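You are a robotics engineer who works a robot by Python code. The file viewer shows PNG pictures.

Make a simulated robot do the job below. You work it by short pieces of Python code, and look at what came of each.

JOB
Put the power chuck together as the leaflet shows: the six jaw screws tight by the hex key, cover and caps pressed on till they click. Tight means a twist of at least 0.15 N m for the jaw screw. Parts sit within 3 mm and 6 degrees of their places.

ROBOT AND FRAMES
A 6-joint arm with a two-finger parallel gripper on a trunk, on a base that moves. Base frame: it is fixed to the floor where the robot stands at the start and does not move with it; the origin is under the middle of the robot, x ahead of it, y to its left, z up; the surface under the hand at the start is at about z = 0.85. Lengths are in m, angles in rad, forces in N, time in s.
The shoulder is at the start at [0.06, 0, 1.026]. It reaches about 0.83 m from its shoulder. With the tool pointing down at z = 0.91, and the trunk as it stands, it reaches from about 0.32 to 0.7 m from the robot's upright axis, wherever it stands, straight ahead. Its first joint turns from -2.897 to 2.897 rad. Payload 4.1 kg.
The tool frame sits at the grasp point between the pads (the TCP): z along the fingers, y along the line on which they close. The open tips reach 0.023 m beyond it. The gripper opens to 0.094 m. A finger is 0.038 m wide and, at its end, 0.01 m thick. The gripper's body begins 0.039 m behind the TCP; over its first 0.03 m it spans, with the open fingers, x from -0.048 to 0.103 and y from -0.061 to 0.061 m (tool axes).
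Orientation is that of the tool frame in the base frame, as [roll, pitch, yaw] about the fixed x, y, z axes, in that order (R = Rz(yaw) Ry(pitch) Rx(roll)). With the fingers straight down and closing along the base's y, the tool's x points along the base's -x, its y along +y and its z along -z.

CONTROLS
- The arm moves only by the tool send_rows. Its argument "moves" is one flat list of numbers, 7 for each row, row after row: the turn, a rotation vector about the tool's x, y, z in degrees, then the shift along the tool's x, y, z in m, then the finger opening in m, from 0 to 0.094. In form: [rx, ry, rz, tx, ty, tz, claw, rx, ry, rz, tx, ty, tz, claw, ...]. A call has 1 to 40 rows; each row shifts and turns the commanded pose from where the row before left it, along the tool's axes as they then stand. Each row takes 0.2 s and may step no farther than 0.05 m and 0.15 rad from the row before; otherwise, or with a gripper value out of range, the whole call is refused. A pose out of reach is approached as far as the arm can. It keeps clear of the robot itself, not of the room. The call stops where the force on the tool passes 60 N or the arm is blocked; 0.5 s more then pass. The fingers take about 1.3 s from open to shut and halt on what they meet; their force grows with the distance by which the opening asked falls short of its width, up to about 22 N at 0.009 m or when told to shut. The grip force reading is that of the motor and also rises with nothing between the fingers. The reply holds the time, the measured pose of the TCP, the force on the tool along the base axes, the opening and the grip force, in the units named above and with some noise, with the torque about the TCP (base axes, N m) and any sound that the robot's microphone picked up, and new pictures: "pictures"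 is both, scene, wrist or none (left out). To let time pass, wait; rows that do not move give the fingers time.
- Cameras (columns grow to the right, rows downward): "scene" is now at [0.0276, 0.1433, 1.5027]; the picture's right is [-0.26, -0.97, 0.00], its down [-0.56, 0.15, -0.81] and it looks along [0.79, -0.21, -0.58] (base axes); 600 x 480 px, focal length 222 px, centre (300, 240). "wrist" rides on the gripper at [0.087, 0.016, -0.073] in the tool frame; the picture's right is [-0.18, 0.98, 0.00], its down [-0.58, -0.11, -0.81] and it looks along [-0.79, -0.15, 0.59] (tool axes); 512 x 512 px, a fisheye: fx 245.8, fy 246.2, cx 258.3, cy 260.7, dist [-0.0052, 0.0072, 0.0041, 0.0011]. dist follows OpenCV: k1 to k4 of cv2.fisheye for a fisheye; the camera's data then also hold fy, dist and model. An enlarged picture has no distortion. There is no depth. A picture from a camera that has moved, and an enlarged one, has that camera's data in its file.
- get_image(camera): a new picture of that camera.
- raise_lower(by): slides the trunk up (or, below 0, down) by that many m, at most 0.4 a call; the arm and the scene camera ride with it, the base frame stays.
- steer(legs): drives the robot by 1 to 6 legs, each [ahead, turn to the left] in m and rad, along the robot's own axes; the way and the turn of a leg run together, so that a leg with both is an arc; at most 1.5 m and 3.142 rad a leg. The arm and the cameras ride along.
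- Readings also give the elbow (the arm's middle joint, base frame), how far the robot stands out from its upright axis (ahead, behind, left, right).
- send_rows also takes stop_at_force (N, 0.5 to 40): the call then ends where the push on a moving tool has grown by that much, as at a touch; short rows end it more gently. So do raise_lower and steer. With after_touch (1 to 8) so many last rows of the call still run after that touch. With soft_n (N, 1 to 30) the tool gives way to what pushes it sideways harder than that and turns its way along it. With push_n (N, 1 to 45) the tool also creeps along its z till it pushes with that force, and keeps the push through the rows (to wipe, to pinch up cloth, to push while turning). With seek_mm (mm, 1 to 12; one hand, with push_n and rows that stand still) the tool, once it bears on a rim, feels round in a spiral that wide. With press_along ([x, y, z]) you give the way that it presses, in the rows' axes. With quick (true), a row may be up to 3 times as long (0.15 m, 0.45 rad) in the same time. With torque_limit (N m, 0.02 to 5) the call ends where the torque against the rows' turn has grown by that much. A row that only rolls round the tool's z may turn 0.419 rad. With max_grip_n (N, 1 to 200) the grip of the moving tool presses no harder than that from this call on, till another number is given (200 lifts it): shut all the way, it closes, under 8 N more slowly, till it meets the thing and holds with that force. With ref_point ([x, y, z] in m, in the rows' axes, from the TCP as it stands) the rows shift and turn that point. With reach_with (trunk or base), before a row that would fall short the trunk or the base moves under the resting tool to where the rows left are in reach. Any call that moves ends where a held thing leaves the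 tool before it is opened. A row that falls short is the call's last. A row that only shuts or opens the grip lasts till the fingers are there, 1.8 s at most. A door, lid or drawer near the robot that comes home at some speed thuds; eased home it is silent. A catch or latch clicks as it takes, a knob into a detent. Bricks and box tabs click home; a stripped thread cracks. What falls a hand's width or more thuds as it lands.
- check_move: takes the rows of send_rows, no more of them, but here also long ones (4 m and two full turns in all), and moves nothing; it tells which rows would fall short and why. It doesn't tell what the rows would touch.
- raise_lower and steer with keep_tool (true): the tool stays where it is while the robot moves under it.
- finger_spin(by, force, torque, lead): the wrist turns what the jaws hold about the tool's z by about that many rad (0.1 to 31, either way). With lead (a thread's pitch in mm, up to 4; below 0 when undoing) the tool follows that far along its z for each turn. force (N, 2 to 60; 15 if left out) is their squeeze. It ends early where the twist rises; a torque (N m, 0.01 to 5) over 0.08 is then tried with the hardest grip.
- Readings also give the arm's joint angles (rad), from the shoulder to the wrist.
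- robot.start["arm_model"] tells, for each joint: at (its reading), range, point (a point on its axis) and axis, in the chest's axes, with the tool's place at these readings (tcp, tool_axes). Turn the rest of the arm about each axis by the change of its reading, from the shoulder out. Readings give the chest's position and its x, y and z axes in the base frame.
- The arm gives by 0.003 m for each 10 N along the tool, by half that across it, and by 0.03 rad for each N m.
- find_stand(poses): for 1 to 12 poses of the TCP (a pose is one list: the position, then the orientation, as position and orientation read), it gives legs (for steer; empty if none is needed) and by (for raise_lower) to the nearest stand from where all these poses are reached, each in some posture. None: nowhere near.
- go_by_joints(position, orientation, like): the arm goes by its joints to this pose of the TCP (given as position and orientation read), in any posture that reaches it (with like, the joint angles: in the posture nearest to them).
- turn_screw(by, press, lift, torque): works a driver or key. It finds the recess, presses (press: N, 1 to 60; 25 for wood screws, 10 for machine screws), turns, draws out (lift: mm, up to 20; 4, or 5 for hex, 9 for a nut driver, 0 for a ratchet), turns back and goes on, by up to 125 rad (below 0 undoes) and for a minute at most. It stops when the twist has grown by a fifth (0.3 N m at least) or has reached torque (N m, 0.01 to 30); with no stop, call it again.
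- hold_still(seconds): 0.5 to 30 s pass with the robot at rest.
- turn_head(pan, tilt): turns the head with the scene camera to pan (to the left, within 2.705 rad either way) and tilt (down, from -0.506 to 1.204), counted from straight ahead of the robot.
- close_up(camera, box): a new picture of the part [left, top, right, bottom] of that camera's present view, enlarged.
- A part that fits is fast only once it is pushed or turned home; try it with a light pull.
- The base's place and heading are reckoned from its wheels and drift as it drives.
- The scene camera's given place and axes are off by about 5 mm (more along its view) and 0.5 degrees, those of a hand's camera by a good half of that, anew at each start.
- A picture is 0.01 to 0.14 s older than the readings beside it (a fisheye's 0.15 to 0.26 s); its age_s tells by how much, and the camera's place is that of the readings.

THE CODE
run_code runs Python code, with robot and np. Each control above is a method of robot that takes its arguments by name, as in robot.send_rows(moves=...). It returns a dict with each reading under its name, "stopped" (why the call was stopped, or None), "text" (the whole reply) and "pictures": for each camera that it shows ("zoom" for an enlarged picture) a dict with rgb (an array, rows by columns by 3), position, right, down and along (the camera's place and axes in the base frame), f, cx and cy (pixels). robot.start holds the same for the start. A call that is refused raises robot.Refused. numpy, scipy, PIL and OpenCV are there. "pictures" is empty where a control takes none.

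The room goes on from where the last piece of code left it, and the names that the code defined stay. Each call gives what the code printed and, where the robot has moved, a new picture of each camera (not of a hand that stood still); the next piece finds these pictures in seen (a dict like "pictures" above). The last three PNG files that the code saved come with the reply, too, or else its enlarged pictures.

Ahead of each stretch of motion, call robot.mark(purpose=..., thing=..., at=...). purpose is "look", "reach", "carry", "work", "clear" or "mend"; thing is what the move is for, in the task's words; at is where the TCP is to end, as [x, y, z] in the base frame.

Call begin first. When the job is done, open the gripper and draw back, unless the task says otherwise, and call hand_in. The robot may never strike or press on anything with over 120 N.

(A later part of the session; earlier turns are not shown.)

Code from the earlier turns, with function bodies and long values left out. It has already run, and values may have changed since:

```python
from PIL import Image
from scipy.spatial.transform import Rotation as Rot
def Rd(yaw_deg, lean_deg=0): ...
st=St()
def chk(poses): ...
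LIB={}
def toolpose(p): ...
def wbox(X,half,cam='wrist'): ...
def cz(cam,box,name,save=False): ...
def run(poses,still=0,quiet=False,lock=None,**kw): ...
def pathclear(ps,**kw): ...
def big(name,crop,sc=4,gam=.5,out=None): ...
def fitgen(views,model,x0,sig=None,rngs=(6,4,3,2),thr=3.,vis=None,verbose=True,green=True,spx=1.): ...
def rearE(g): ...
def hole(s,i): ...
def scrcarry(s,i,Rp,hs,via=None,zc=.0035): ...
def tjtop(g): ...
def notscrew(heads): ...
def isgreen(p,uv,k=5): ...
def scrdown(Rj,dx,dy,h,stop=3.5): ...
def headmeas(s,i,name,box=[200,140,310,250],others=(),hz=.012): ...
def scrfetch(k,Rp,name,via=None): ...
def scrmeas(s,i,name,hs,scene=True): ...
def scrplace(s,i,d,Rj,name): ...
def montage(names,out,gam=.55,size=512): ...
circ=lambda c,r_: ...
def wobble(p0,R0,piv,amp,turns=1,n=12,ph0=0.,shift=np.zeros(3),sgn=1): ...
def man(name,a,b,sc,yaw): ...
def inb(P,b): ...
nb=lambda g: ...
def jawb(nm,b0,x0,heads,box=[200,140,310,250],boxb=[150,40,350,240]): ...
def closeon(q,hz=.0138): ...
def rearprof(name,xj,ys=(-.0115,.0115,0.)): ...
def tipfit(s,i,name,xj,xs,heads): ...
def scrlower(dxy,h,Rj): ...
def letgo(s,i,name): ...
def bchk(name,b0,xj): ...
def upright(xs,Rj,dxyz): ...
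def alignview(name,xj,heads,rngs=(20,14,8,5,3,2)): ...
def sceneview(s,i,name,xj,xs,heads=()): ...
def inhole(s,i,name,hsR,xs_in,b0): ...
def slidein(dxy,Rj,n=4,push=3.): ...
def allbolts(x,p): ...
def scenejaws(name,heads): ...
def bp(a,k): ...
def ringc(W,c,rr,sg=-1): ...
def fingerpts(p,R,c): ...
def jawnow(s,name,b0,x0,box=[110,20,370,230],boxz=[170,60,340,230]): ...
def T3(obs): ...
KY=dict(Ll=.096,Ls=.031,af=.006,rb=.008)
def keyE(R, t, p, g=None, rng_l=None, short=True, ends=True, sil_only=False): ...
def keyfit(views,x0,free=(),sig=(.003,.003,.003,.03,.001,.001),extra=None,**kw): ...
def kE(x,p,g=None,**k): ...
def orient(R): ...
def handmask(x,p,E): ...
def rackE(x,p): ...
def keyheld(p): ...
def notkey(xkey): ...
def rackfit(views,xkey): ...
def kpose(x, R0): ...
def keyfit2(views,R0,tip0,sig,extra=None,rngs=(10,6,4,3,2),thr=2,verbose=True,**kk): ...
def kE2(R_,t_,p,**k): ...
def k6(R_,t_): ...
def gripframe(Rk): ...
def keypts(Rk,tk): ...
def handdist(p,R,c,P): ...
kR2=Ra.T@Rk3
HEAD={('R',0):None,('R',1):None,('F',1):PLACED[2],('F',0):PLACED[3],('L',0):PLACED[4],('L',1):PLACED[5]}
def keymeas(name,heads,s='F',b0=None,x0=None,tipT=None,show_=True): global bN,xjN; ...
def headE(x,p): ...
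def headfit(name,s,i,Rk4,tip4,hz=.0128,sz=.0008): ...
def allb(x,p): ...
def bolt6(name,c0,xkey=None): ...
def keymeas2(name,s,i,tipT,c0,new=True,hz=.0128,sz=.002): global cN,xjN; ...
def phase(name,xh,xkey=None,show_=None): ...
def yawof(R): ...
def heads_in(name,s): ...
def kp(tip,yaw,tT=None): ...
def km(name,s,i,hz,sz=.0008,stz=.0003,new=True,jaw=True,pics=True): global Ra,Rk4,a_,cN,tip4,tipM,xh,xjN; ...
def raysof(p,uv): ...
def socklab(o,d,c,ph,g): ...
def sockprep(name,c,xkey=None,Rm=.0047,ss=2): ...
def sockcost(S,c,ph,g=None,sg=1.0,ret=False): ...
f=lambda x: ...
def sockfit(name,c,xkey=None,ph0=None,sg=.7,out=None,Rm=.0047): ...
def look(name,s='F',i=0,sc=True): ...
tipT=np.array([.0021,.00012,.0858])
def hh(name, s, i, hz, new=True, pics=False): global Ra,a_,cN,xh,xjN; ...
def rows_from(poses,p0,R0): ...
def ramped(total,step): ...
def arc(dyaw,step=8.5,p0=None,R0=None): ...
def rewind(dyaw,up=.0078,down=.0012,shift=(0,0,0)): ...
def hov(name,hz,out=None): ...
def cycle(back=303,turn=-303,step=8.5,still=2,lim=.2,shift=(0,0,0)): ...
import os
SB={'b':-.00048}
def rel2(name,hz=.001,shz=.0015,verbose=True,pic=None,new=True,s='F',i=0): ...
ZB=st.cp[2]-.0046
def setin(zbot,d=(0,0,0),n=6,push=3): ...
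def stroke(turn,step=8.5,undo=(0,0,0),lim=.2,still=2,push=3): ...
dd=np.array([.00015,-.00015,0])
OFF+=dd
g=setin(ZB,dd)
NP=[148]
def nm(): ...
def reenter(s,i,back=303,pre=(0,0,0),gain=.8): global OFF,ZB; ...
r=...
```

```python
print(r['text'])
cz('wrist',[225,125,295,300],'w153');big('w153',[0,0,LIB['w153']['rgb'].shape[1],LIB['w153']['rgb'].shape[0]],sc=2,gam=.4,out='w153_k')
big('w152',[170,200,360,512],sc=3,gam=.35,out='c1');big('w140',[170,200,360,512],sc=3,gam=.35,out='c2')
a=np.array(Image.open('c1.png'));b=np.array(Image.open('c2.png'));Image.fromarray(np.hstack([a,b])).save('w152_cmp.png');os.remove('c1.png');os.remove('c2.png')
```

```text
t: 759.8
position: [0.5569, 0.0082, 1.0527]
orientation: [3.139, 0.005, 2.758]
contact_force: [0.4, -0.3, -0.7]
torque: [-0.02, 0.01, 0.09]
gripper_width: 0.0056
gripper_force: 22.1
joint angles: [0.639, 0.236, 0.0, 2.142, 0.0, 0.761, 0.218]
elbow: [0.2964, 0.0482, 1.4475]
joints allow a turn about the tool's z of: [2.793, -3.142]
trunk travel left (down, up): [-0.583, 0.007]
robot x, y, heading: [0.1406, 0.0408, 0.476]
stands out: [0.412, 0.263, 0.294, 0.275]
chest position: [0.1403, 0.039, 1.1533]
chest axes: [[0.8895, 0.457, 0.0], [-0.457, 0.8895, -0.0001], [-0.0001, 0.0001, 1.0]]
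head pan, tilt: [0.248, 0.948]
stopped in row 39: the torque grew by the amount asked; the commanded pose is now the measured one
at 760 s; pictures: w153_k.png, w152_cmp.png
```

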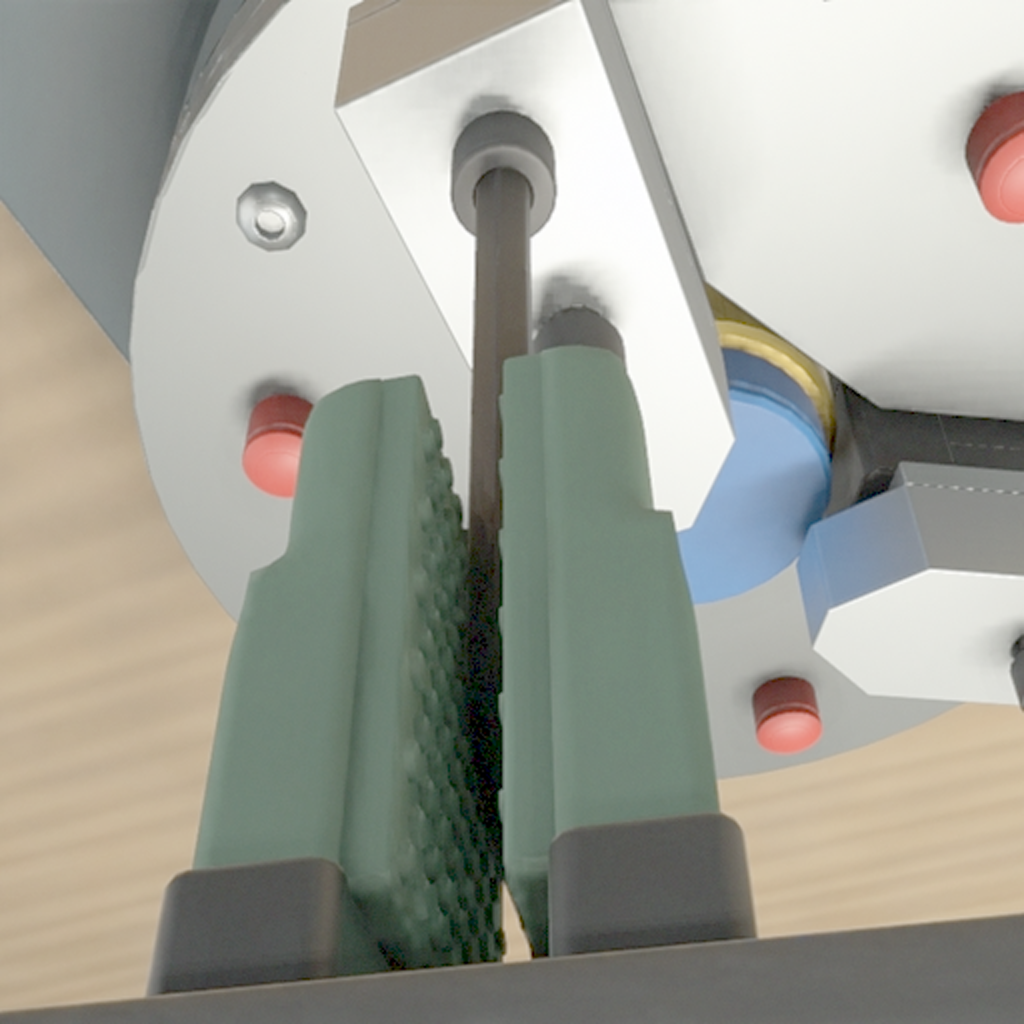

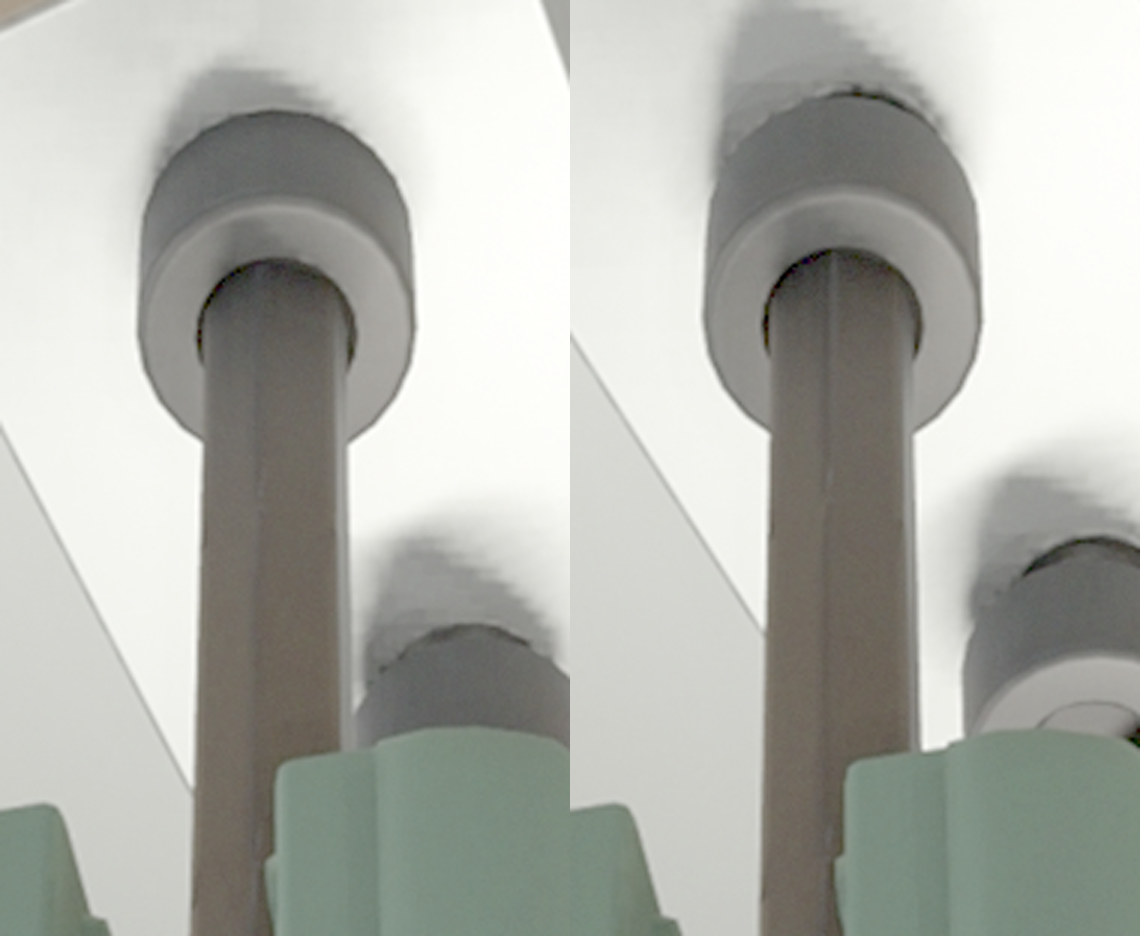

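```python
def tq(n=5):
    return np.mean([robot.get_image(camera='scene').get('torque',[np.nan]*3) for _ in range(n)],0)
print(robot.get_image(camera='scene').keys())
tot=0
for k in range(5):
    r=run(arc(-2.,step=1.),still=2,pictures='none',quiet=True);tot+=2
    print(tot,'yaw %.2f'%yawof(st.R),'T',r['torque'],'F',r.get('mean force'),'w',r['gripper_width'],r['gripper_force'],r['stopped'],[l for l in r['text'].split('\n') if 'sound' in l or 'hear' in l or 'click' in l or 'crack' in l])
    if r['torque'][2]>=.22 or r['stopped']: break
```

```text
dict_keys(['stopped', 'text', 'taken', 'pictures'])
2 yaw 156.29 T [-0.07, -0.03, 0.22] F [-1.58, 1.15, -0.56] w 0.0058 21.6 None []
at 762 s; pictures: scene, wrist
```

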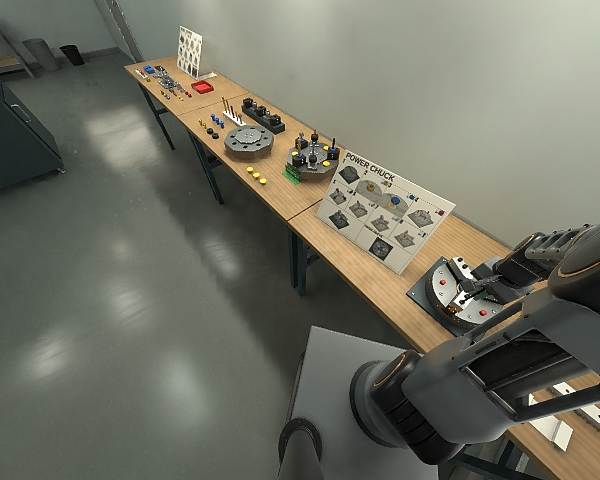

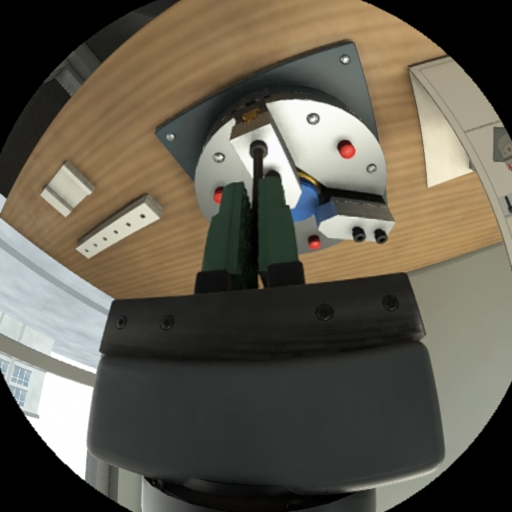

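```python
r=run(arc(-1.4,step=1.),still=2,pictures='none',quiet=True)
print('yaw %.2f'%yawof(st.R),'T',r['torque'],'F',r.get('mean force'),'w',r['gripper_width'],r['gripper_force'],r['stopped'])
# inner socket as last seen in the clear
for n in ('w150','w151'):
    p=LIB[n];a,R=toolpose(p);tip=a+R@tipT;Rk=R@kR2
    c1=fitgen([n],headE,np.r_[tip[:2]+[.0257,-.0038],.9765],sig=(.002,.002,.0002),rngs=(14,10,6,4,2),thr=1.5,vis=notkey(k6(Rk,tip-Rk[:,1]*KY['Ll'])))
    print(sockfit(n,c1,(Rk,tip),out=n+'_sf'),tip)
```

```text
yaw 154.98 T [-0.11, -0.08, 0.24] F [-1.46, 0.55, 0.44] w 0.0058 22.4 None
fit [0.582  0.0021 0.9766] [47] med px 0.32
w150 socket shift [ 0.16 -0.03] phase 51.3 cost 0.155 worst 1.395
(array([0.5822, 0.002 , 0.9766]), np.float64(51.29016154789896)) [0.5563 0.0057 0.967 ]
fit [0.5818 0.0022 0.9766] [47] med px 0.25
w151 socket shift [ 0.05 -0.16] phase 50.5 cost 0.298 worst 1.622
(array([0.5818, 0.002 , 0.9766]), np.float64(50.51259253928082)) [0.5562 0.0066 0.974 ]
at 763 s; pictures: scene, wrist, w150_sf.png, w151_sf.png
```

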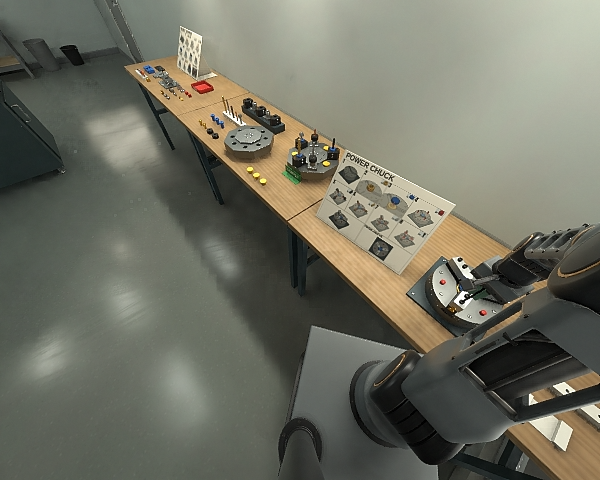

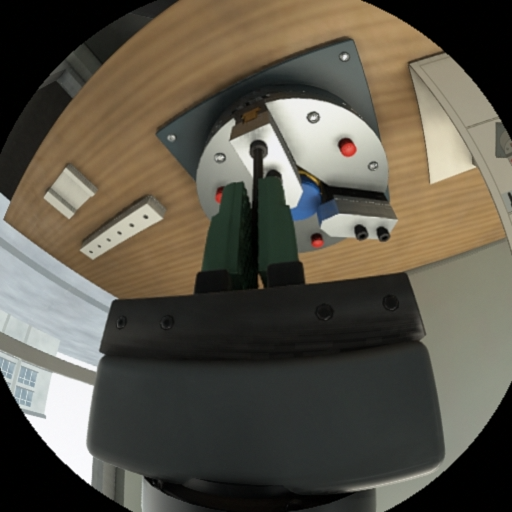

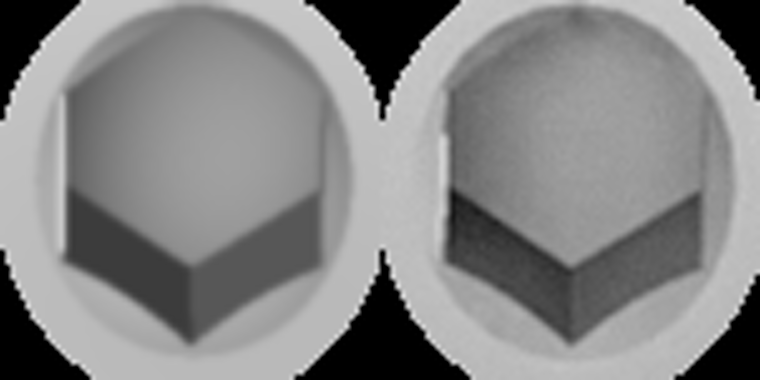

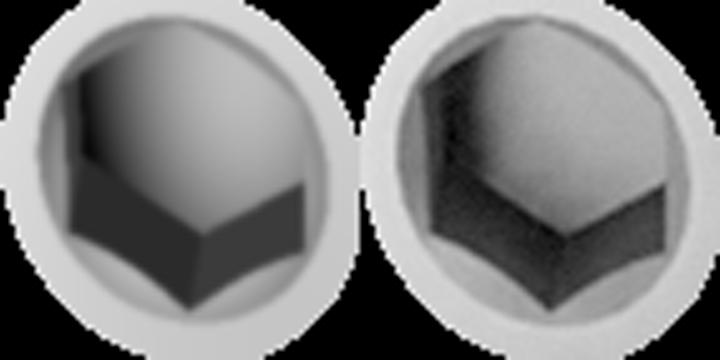

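```python
TIGHT={('F',0):.24}
def hop(dtip,yaw,up,back=5.,top=None,w=.145):
    # unload, draw out, carry the tip by dtip and turn to yaw
    ps=arc(back,step=3.);p1,R1=ps[-1][0],ps[-1][1];tip=p1+R1@tipT;U=np.array([0,0,1.])
    ps+=[(p1+U*up*u,R1,0.) for u in (.2,.55,1.)]
    R2=Rd(yaw);y1=yawof(R1);goal=tip+np.array(dtip);top=max(up,dtip[2]+.0025) if top is None else top
    dy=yaw-y1;n=max(int(np.ceil(abs(dy)/np.degrees(w)))+2,int(np.linalg.norm(dtip[:2])/.012)+4);tilt=Rot.from_matrix(Rd(y1).T@R1).as_rotvec()
    i=np.arange(n);sp=np.minimum(1,np.minimum(i+1,n-i)/2.);f=np.cumsum(sp)/sp.sum()
    for u in f:
        R=Rd(y1+dy*u)@Rot.from_rotvec(tilt*(1-u)).as_matrix();s=np.clip((u-.08)/.77,0,1);s=s*s*(3-2*s)
        z=np.interp(u,[0,.2,.8,1],[up,top,top,dtip[2]]);t=tip+np.array([dtip[0]*s,dtip[1]*s,z]);ps.append((t-R@tipT,R,0.))
    return ps
ps=hop(np.array([.0257,-.0037,.0097+.002]),290.,.009);print(len(ps));chk(ps);pathclear(ps)
robot.mark(purpose='carry',thing='hex key to the front inner jaw screw',at=[float(v) for v in ps[-1][0]])
r=run(ps,still=3,pictures='none')
n=nm();d,c=rel2(n,.002,s='F',i=1,pic=True)
p=LIB[n];a,R=toolpose(p);tip=a+R@tipT;Rk=R@kR2
cc,ph=sockfit(n,c,(Rk,tip))
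Rk4,tk4,tip4=keyfit2([n],Rk,tip,(.002,.002,.0002,.02,.02,.08),rngs=(5,3,2),sil_only=False,short=False,rng_l=(.04,.0895),verbose=False)
print('tip in tool',(tip4-a)@R*1e3,'key vertex az',np.degrees(np.arctan2(Rk4[1,0],Rk4[0,0]))%60,'yaw',yawof(R)%60)
```

```text
24
every row is in reach
min clearance (0.156, 'hand') ik err 0.0 end q [ 0.63  0.28  0.    2.04  0.    0.82 -2.07]
t 768.1 p [0.5809 0.0056 1.0639] yaw 290.21 z-axis [-0.0032  0.0009 -1.    ] F [0.2, -0.7, 0.2] T [0.04, -0.01, -0.02] w 0.0057 gf 22.4  
   > mean force: [-0.32, -0.26, -0.18]
   cam-cmd [ 1.5 -0.2 -0.9] tcp-cmd [ 0.8 -0.7 -1.1] deg [0.05 0.18 0.21] q [0.632, 0.281, 0.0, 2.035, 0.0, 0.829, -2.08] chest z 1.1533
w153 wrist only [0.08 0.34 2.  ] scene lateral -0.94 k -0.43 -> tip-head [-0.01  0.86  0.97] tool [-0.81 -0.28]
w153 socket shift [-0.01  0.1 ] phase 50.7 cost 0.309 worst 0.426
tip in tool [ 1.7616  0.1999 85.7795] key vertex az 51.51349098280265 yaw 50.205021503316175
at 768 s; pictures: scene, wrist, w153_r.png
```

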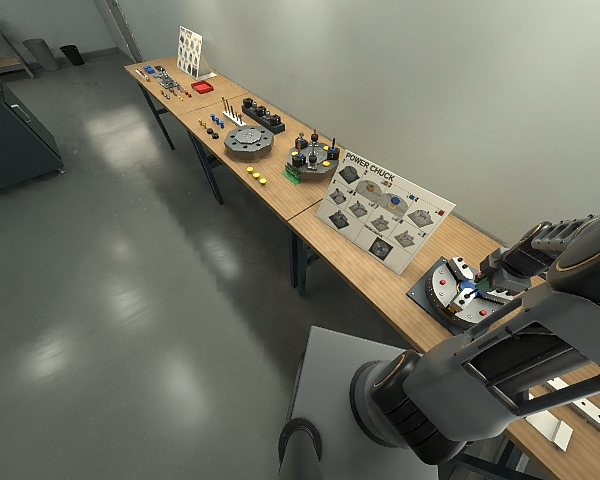

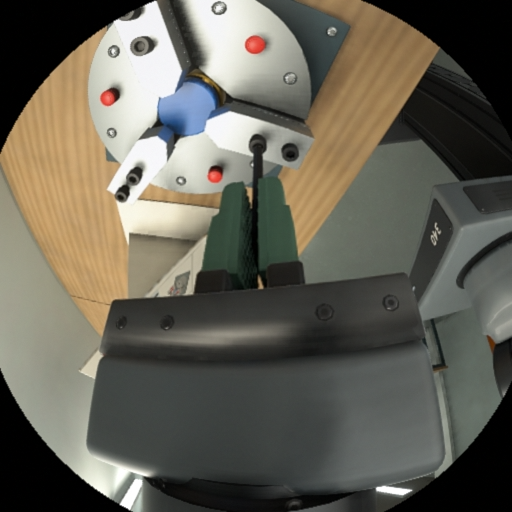

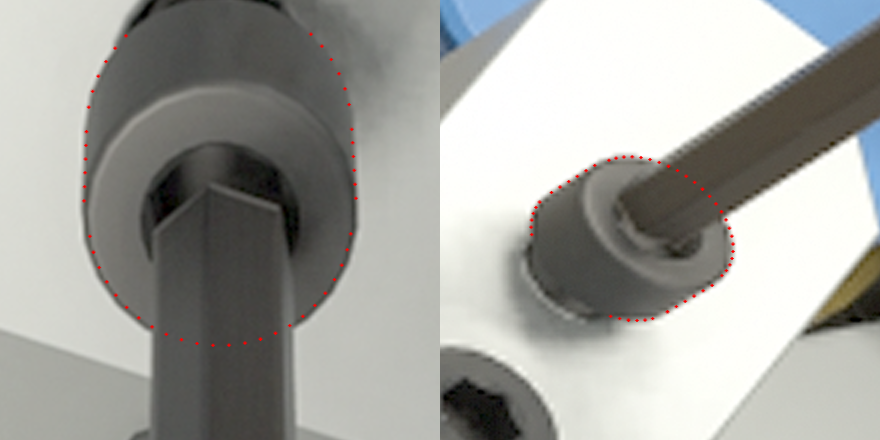

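```python
def retip(n,verbose=True):
    global tipT
    p=LIB[n];a,R=toolpose(p);tip=a+R@(tipT+[.00024,-.00007,0]);Rk=R@kR2
    Rk4,tk4,tip4=keyfit2([n],Rk,tip,(.001,.001,.0001,.02,.02,.08),rngs=(6,4,3,2),sil_only=False,short=False,rng_l=(.04,.0895),verbose=False)
    t=(tip4-a)@R-[.00024,-.00007,0];t[2]=tipT[2];tw=(np.degrees(np.arctan2(Rk4[1,0],Rk4[0,0]))-yawof(R)+30)%60-30
    if verbose: print('tip in tool',np.round(t*1e3,2),'was',np.round(tipT*1e3,2),'twist %.1f'%tw)
    tipT=t;return tw
retip(n);d,c=rel2(n,.0015,shz=.001,s='F',i=1,new=False)
def enter(d,s,i,gain=.85):
    global OFF
    ZB=st.cp[2]-d[2]-.0046;dd=np.r_[-d[:2]*gain,0]
    r=run([(st.cp+dd,st.cR,0.),(st.cp+dd-[0,0,.001],st.cR,0.)],still=5,push_n=3,pictures='none',quiet=True)
    gap=st.cp[2]-ZB;print('set in: over the bottom by %.1f mm'%(gap*1e3),'F',r.get('mean force'),r['contact_force'],r['stopped'])
    if gap>.0024: rel2(nm(),0,shz=.0001,s=s,i=i,pic=True);return False
    rel2(nm(),-.0046,shz=.00005,s=s,i=i,pic=True);return True
robot.mark(purpose='work',thing='front inner jaw screw, turned in by the hex key',at=[float(v) for v in st.cp-d-[0,0,.0046]])
if enter(d,'F',1):
    SB['b']=SB['last']
    ps=arc(-289);chk(ps)
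    r=stroke(-289,lim=.15)
    h=hh(nm(),'F',1,.0122)
```

```text
tip in tool [ 1.52  0.26 85.8 ] was [ 2.1   0.12 85.8 ] twist 1.5
w153 wrist only [-0.29  1.01  1.49] scene lateral -0.46 k -0.44 -> tip-head [-0.29  0.98  1.54] tool [-1.02 -0.07]
set in: over the bottom by -0.5 mm F [-0.16, -0.1, 0.65] [-0.4, -1.0, 5.4] None
w154 wrist only [ 0.18  0.14 -4.61] scene lateral -0.29 k -0.46 -> tip-head [ 0.18  0.13 -4.59] tool [-0.05 -0.24]
every row is in reach
t 777.3 p [0.5789 0.004  1.0568] yaw 0.82 z-axis [ 0.004   0.0017 -1.    ] F [1.6, 0.0, 3.0] T [-0.09, -0.14, -0.01] w 0.0057 gf 21.8  
   > mean force: [1.17, -1.23, 3.39]
   cam-cmd [-1.1  1.6 -0.6] tcp-cmd [-1.   0.5 -0.3] deg [ 0.08 -0.29 -0.24] q [0.635, 0.288, 0.0, 2.053, 0.0, 0.798, 2.965] chest z 1.1533
fit [ 0.6422 -0.0055  0.9192 -0.1452] [69] med px 0.48
F jaw: outer hole r,y [87.53 -0.29 45.15] yaw -1.12
head vs hole [ 0.47 -0.46 12.21] tip-head world [-0.17  0.23 -5.57]
at 777 s; pictures: scene, wrist, w154_r.png, _o.png, w155_o.png
```

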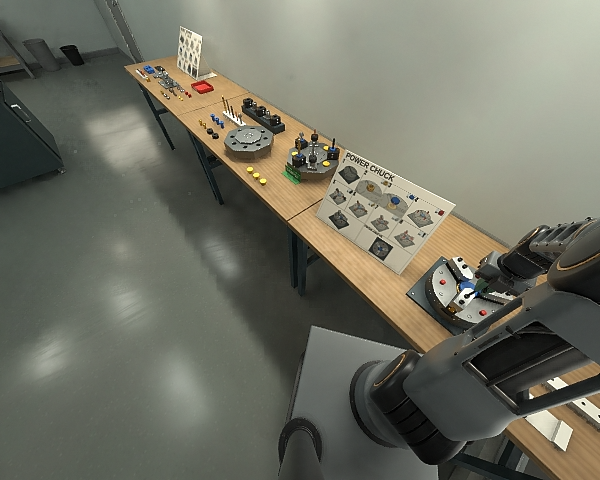

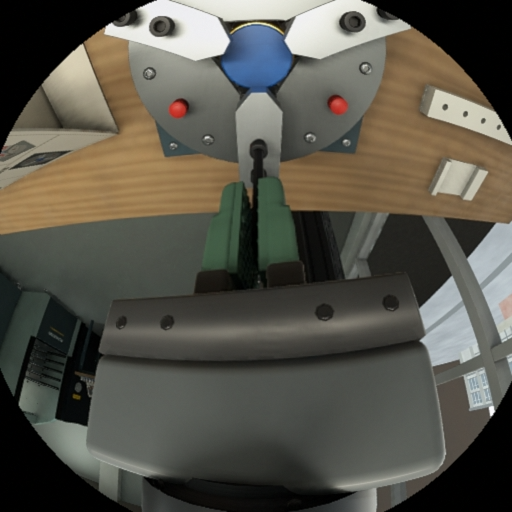

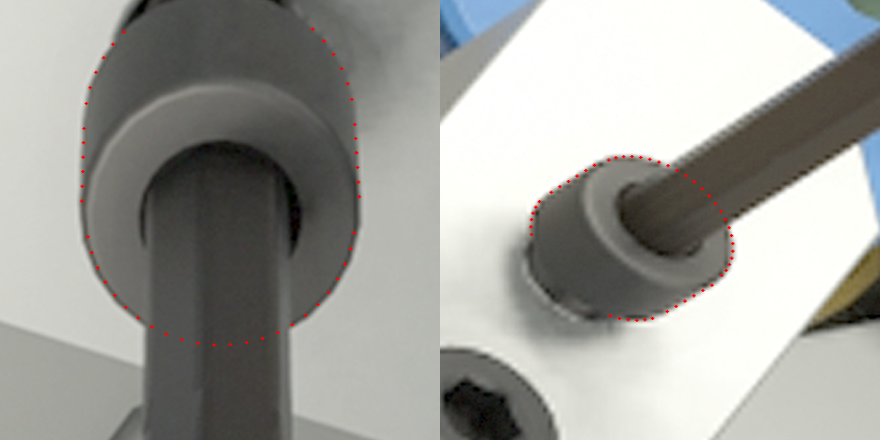

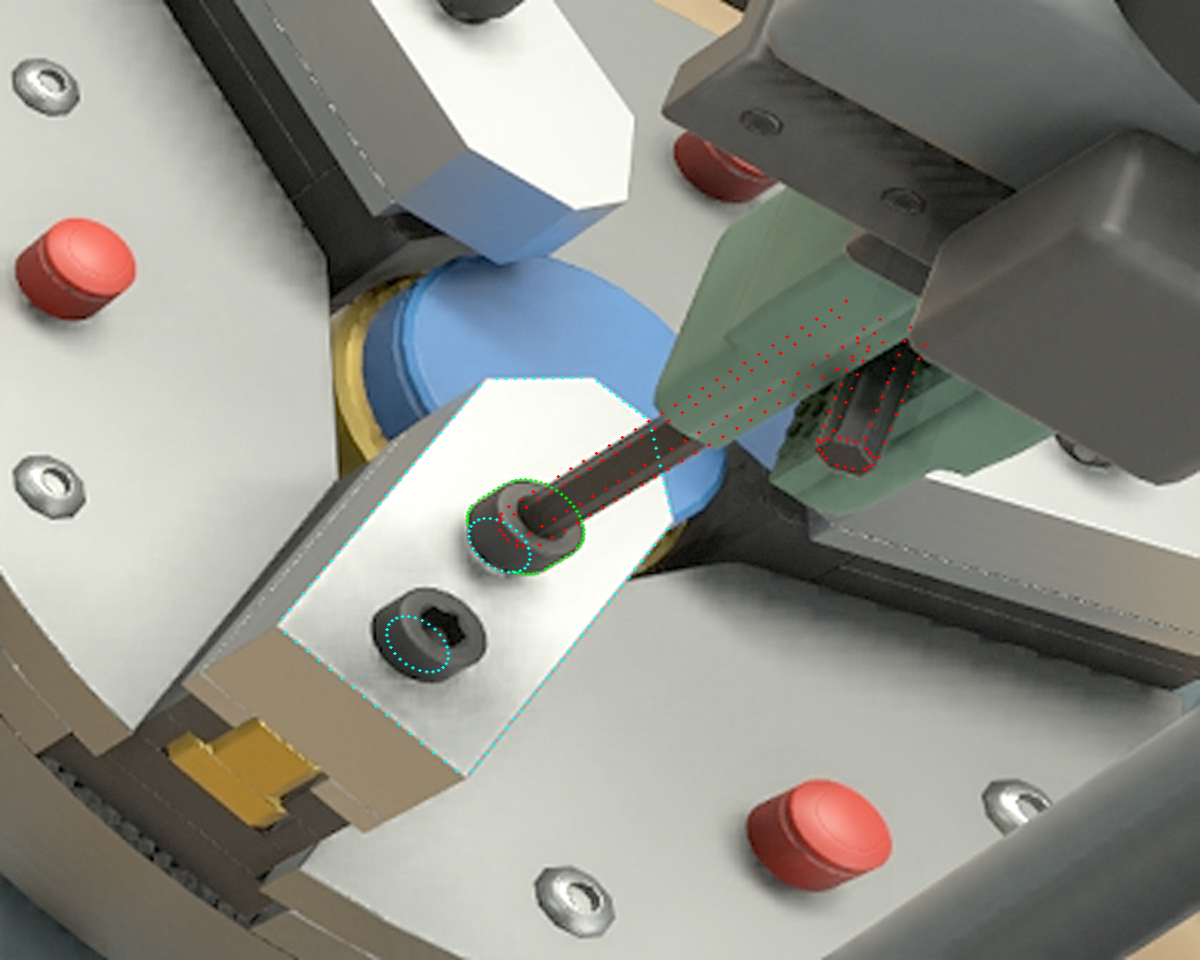

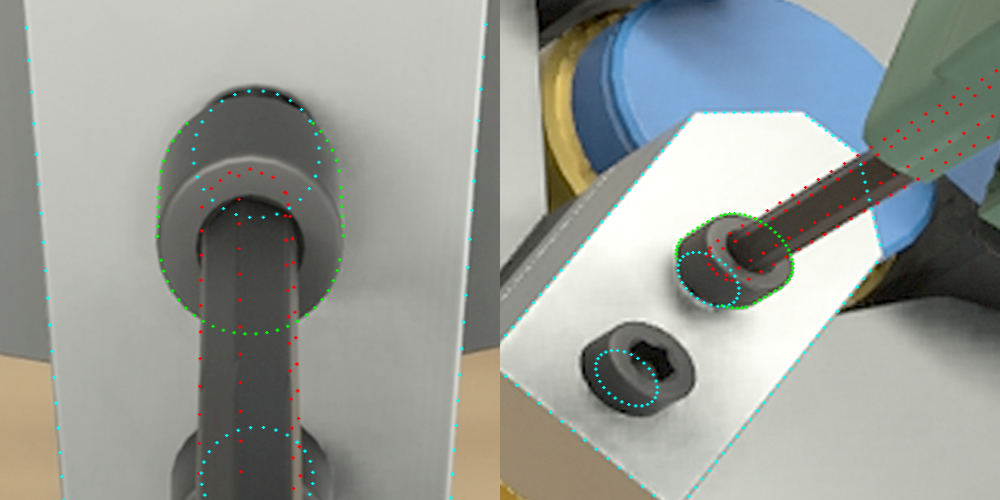

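```python
def reenter(s,i,back=303,pre=(0,0,0),gain=.85,kF=.0004):
    global OFF,ZB
    F=np.array(st.r.get('mean force') or [0,0,0.]);perm=np.r_[np.clip(F[:2]*kF,-.0008,.0008),0]
    ZB=st.cp[2];OFF=np.array(pre,float)
    r=run(rewind(back,up=.0088,down=.0016,shift=OFF+perm),still=2,pictures='none',quiet=True)
    if r['stopped']: print('STOP',r['stopped']);return False
    n=nm();cz('wrist',[215,105,300,190],n);cz('scene',wbox(HEAD[(s,i)]+[0,0,.003],12,'scene'),n+'z');retip(n)
    d,c=rel2(n,.0015,shz=.0005,s=s,i=i,new=False);dd=np.r_[-d[:2]*gain,0]
    if np.linalg.norm(dd)>.0022: print('too far off');rel2(n,.0015,shz=.0005,s=s,i=i,new=False,pic=True);return False
    OFF=OFF+dd
    r=run([(st.cp+dd,st.cR,0.),(st.cp+dd-[0,0,.001],st.cR,0.)],still=5,push_n=3,pictures='none',quiet=True)
    gap=st.cp[2]-ZB;print('set in: over the old bottom by %.1f mm'%(gap*1e3),'F',r.get('mean force'),r['contact_force'],r['stopped'],'perm',np.round(perm*1e3,2),'OFF',np.round(OFF*1e3,2))
    if gap>.0024: rel2(nm(),0,shz=.0001,s=s,i=i,pic=True);return False
    return True
def stroke(turn,step=8.5,undo=(0,0,0),lim=.2,still=2,push=3):
    ps=arc(turn,step);n=len(ps);ps=[(p-np.array(undo)*min(1,(k+1)/min(n,8)),R,c) for k,(p,R,c) in enumerate(ps)]
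    y0=yawof(st.cR);r=run(ps,still=still,push_n=push,torque_limit=lim,pictures='none',quiet=True)
    print('stroke t %.1f turned %.0f to yaw %.1f z %.4f'%(r['t'],(y0-yawof(st.R))%360,yawof(st.R),st.cp[2]),'F',r.get('mean force') or r['contact_force'],'T',r['torque'],'w',r['gripper_width'],r['stopped'] or '',[l for l in r['text'].split('\n') if any(w in l.lower() for w in ('sound','heard','click','crack','thud'))]);return r
SB['b']=-.0004
ok=True
for k in range(3):
    ok=reenter('F',1,pre=(0,.0005,0))
    if not ok: break
    r=stroke(-303,undo=OFF*.7,lim=.15)
    if r['stopped']: break
if ok: h=hh(nm(),'F',1,.0091)
```

```text
tip in tool [ 1.46  0.36 85.8 ] was [ 1.52  0.26 85.8 ] twist 5.1
w156 wrist only [-0.25  0.45  1.49] scene lateral -0.35 k -0.35 -> tip-head [-0.23  0.4   1.59] tool [-0.46 -0.03]
set in: over the old bottom by -0.1 mm F [0.06, 0.05, 0.87] [0.0, -0.5, 5.4] None perm [ 0.47 -0.49  0.  ] OFF [0.2  0.16 0.  ]
stroke t 791.3 turned 303 to yaw 1.0 z 1.0553 F [0.28, -0.27, 2.21] T [0.1, -0.05, 0.03] w 0.0057  []
tip in tool [ 1.55  0.17 85.8 ] was [ 1.46  0.36 85.8 ] twist 5.3
w157 wrist only [0.14 0.08 1.5 ] scene lateral -0.42 k -0.36 -> tip-head [0.14 0.09 1.46] tool [ 0.   -0.16]
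set in: over the old bottom by 0.4 mm F [0.33, -0.19, 0.38] [0.7, -0.1, 3.2] None perm [ 0.11 -0.11  0.  ] OFF [-0.12  0.42  0.  ]
stroke t 805.3 turned 303 to yaw 0.6 z 1.0552 F [0.18, 0.55, 3.11] T [-0.05, 0.02, 0.04] w 0.0057  []
tip in tool [ 1.54  0.15 85.8 ] was [ 1.55  0.17 85.8 ] twist 3.9
w158 wrist only [0.2  0.97 1.5 ] scene lateral -0.35 k -0.36 -> tip-head [0.22 0.92 1.61] tool [-0.64 -0.7 ]
set in: over the old bottom by 3.9 mm F [0.12, 0.27, 3.4] [0.2, 0.3, 3.2] None perm [0.07 0.22 0.  ] OFF [-0.19 -0.28  0.  ]
w159 wrist only [ 0.78  0.28 -0.  ] scene lateral -0.59 k -0.37 -> tip-head [ 0.77  0.31 -0.06] tool [ 0.17 -0.81]
at 811 s; pictures: scene, wrist, w159_r.png
```

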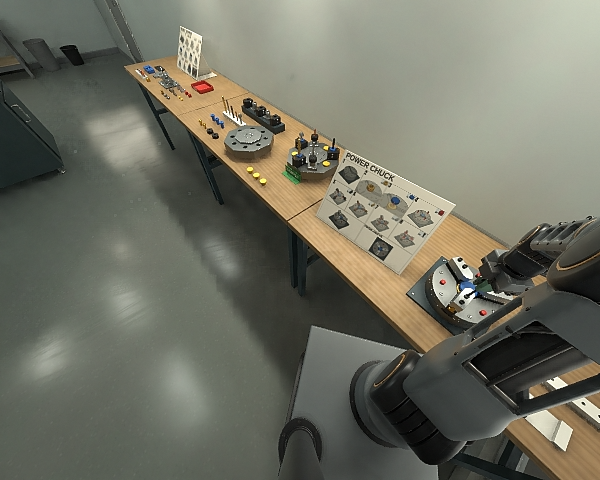

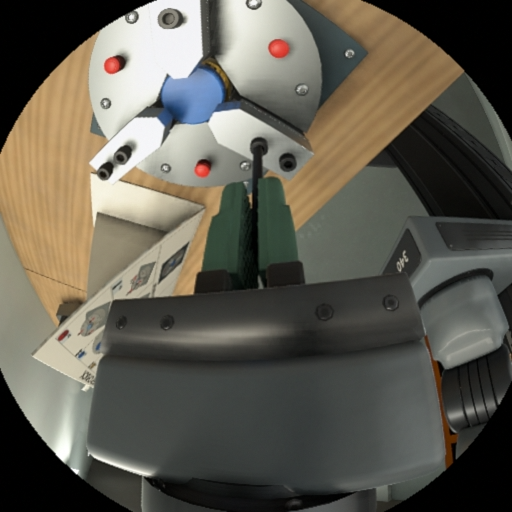

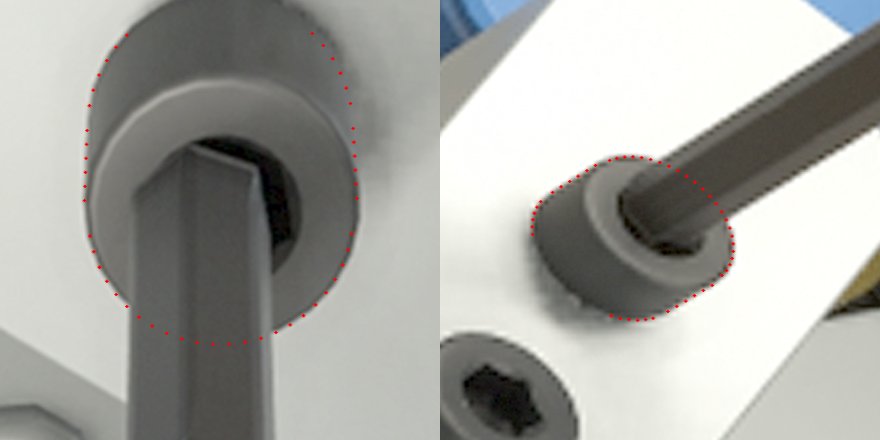

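```python
def slidein(d,s,i,extra=.0005):
    global OFF
    ZB=st.cp[2]-.0046
    for k in range(3):
        v=np.r_[-d[:2],0];L=np.linalg.norm(v);dd=v/L*(L+extra)
        r=run([(st.cp+dd*u,st.cR,0.) for u in (.4,.7,1.)],still=5,push_n=2.5,pictures='none',quiet=True);OFF=OFF+dd
        gap=st.cp[2]-ZB;print('slid',np.round(dd*1e3,2),'over the bottom by %.1f mm'%(gap*1e3),'F',r.get('mean force'),r['contact_force'],r['stopped'])
        if gap<.0024: return True
        d,c=rel2(nm(),0,shz=.0001,s=s,i=i,pic=True)
        if np.linalg.norm(d[:2])<.0004: print('centred but not in');return False
    return False
d,c=rel2('w159',0,shz=.0001,s='F',i=1,new=False)
if slidein(d,'F',1):
    r=stroke(-303,undo=OFF*.7,lim=.15)
    h=hh(nm(),'F',1,.0091)
```

```text
w159 wrist only [ 0.78  0.28 -0.  ] scene lateral -0.59 k -0.37 -> tip-head [ 0.77  0.31 -0.06] tool [ 0.17 -0.81]
slid [-1.23 -0.49  0.  ] over the bottom by -0.0 mm F [0.91, -0.54, -0.21] [0.0, 0.5, 0.7] None
stroke t 821.0 turned 303 to yaw 0.6 z 1.0537 F [-0.55, -0.14, 2.86] T [-0.02, 0.04, 0.03] w 0.0057  []
fit [ 0.6431 -0.0072  0.9195 -0.1479] [64] med px 0.47
F jaw: outer hole r,y [87.79 -0.42 45.08] yaw -1.24
head vs hole [ 0.39 -0.37  9.13] tip-head world [-0.09  0.06 -5.83]
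at 821 s; pictures: scene, wrist, _o.png, w160_o.png
```

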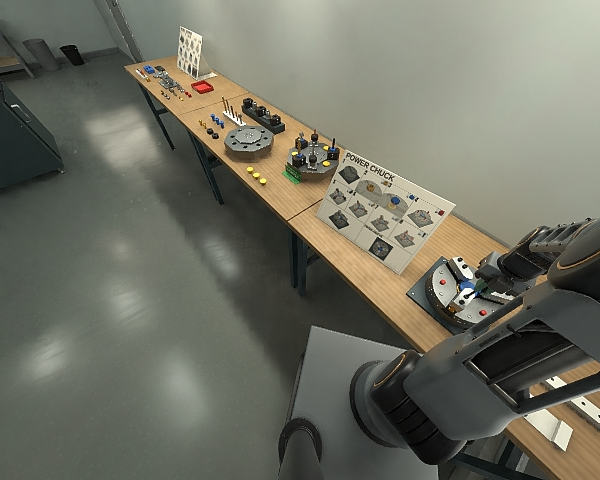

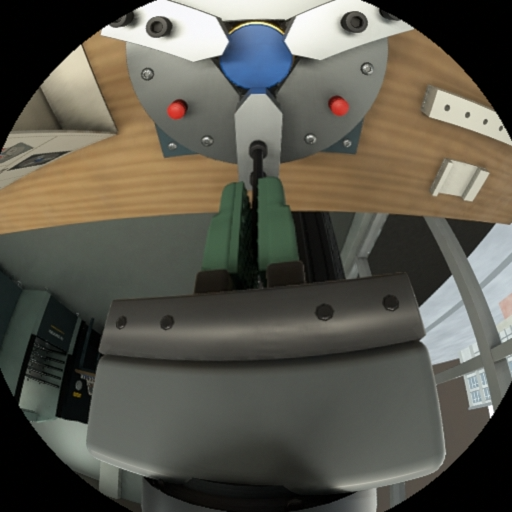

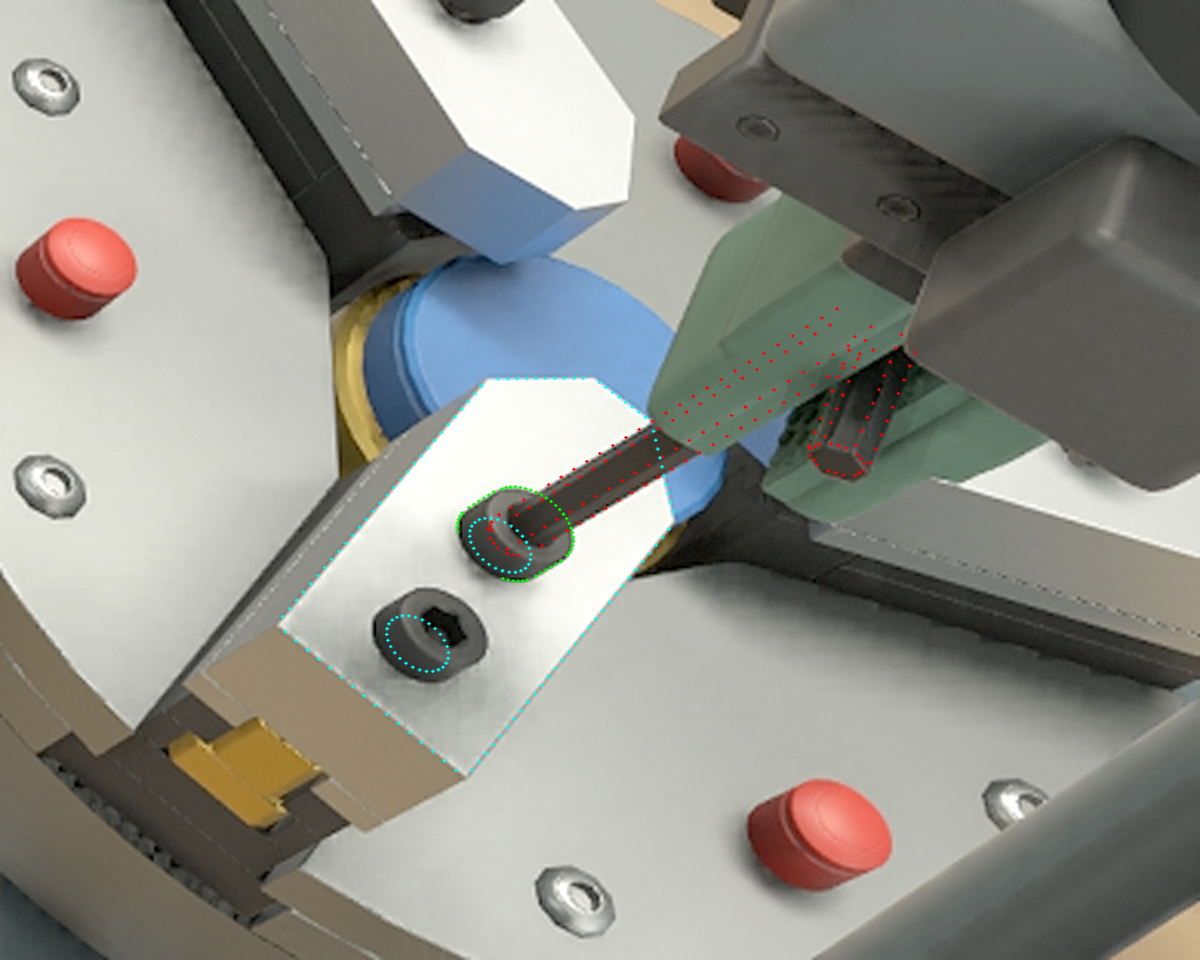

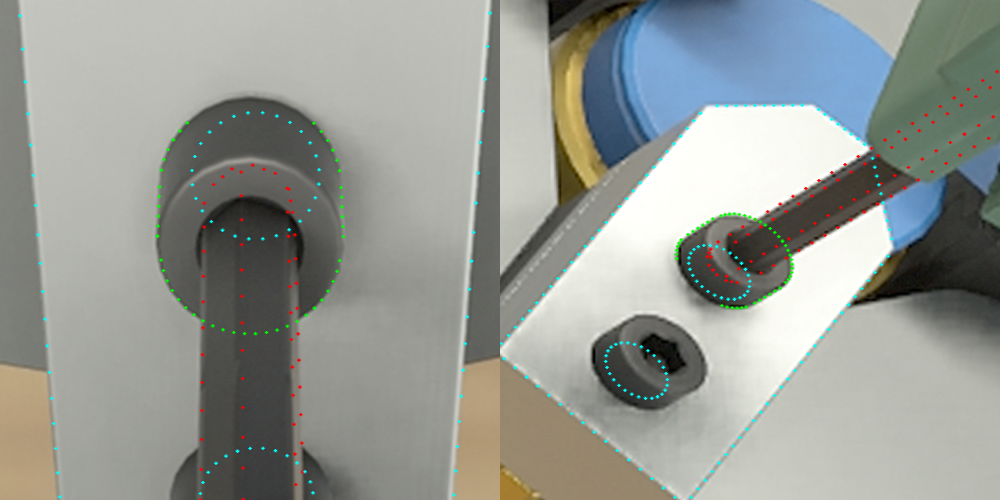

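```python
def reenter2(s,i,**kw):
    if reenter(s,i,**kw): return True
    if st.r.get('mean force',[0,0,0])[2]<1.: return False
    d,c=rel2('w%d'%NP[0],0,shz=.0001,s=s,i=i,new=False,verbose=False)
    if np.linalg.norm(d[:2])<.0004 or np.linalg.norm(d[:2])>.002: return False
    return slidein(d,s,i)
def finish(fast,total=303,undo=None,lim=.22):
    undo=OFF*.7 if undo is None else undo;r=None
    if fast>0:
        r=stroke(-fast,undo=undo,still=0,lim=.15);undo=np.zeros(3)
        if r['stopped']: return r
    left=total-fast
    while left>1:
        a=min(left,153);r=stroke(-a,step=4.05,undo=undo,still=0,lim=lim);undo=np.zeros(3);left-=a
        if r['stopped']: return r
    return r
def lean(target=.23,nmax=4):
    for k in range(nmax):
        T=st.r['torque'][2];a=float(np.clip((target+.02-T)/.05,1.2,3.))
        r=run(arc(-a,step=1.2),still=2,pictures='none',quiet=True)
        print('lean %.1f'%a,'yaw %.2f'%yawof(st.R),'T',r['torque'],'F',r.get('mean force'),'w',r['gripper_width'],r['stopped'] or '')
        if r['torque'][2]>=target-.02 or r['stopped']: break
    return r['torque'][2]
if reenter2('F',1,pre=(-.0002,.0003,0)):
    r=finish(150)
    if r['stopped']: TIGHT[('F',1)]=lean()
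    h=hh(nm(),'F',1,.0081)
```

```text
tip in tool [ 1.14  0.22 85.8 ] was [ 1.54  0.15 85.8 ] twist 5.2
w161 wrist only [0.87 0.61 1.5 ] scene lateral -0.04 k -0.36 -> tip-head [1.04 0.25 2.27] tool [ 0.37 -1.  ]
set in: over the old bottom by -0.4 mm F [0.29, -0.63, 0.27] [1.0, 0.0, -0.6] None perm [-0.22 -0.06  0.  ] OFF [-1.08  0.09  0.  ]
stroke t 831.6 turned 150 to yaw 154.1 z 1.0525 F [-1.2, -0.8, 0.2] T [0.01, 0.04, 0.0] w 0.0057  []
stroke t 840.3 turned 126 to yaw 27.5 z 1.0521 F [0.6, 0.1, 1.0] T [-0.03, 0.03, 0.07] w 0.0057 stopped in row 33: the torque grew by the amount asked; the commanded pose is now the measured one []
lean 3.0 yaw 24.59 T [0.0, 0.03, 0.25] F [0.4, -0.35, 0.46] w 0.006 
fit [ 0.6428 -0.0064  0.9185 -0.1505] [50] med px 0.55
F jaw: outer hole r,y [87.8  -0.44 45.12] yaw -1.36
head vs hole [ 0.5  -0.24  8.27] tip-head world [-0.16  0.24 -5.62]
at 842 s; pictures: scene, wrist, _o.png, w162_o.png
```

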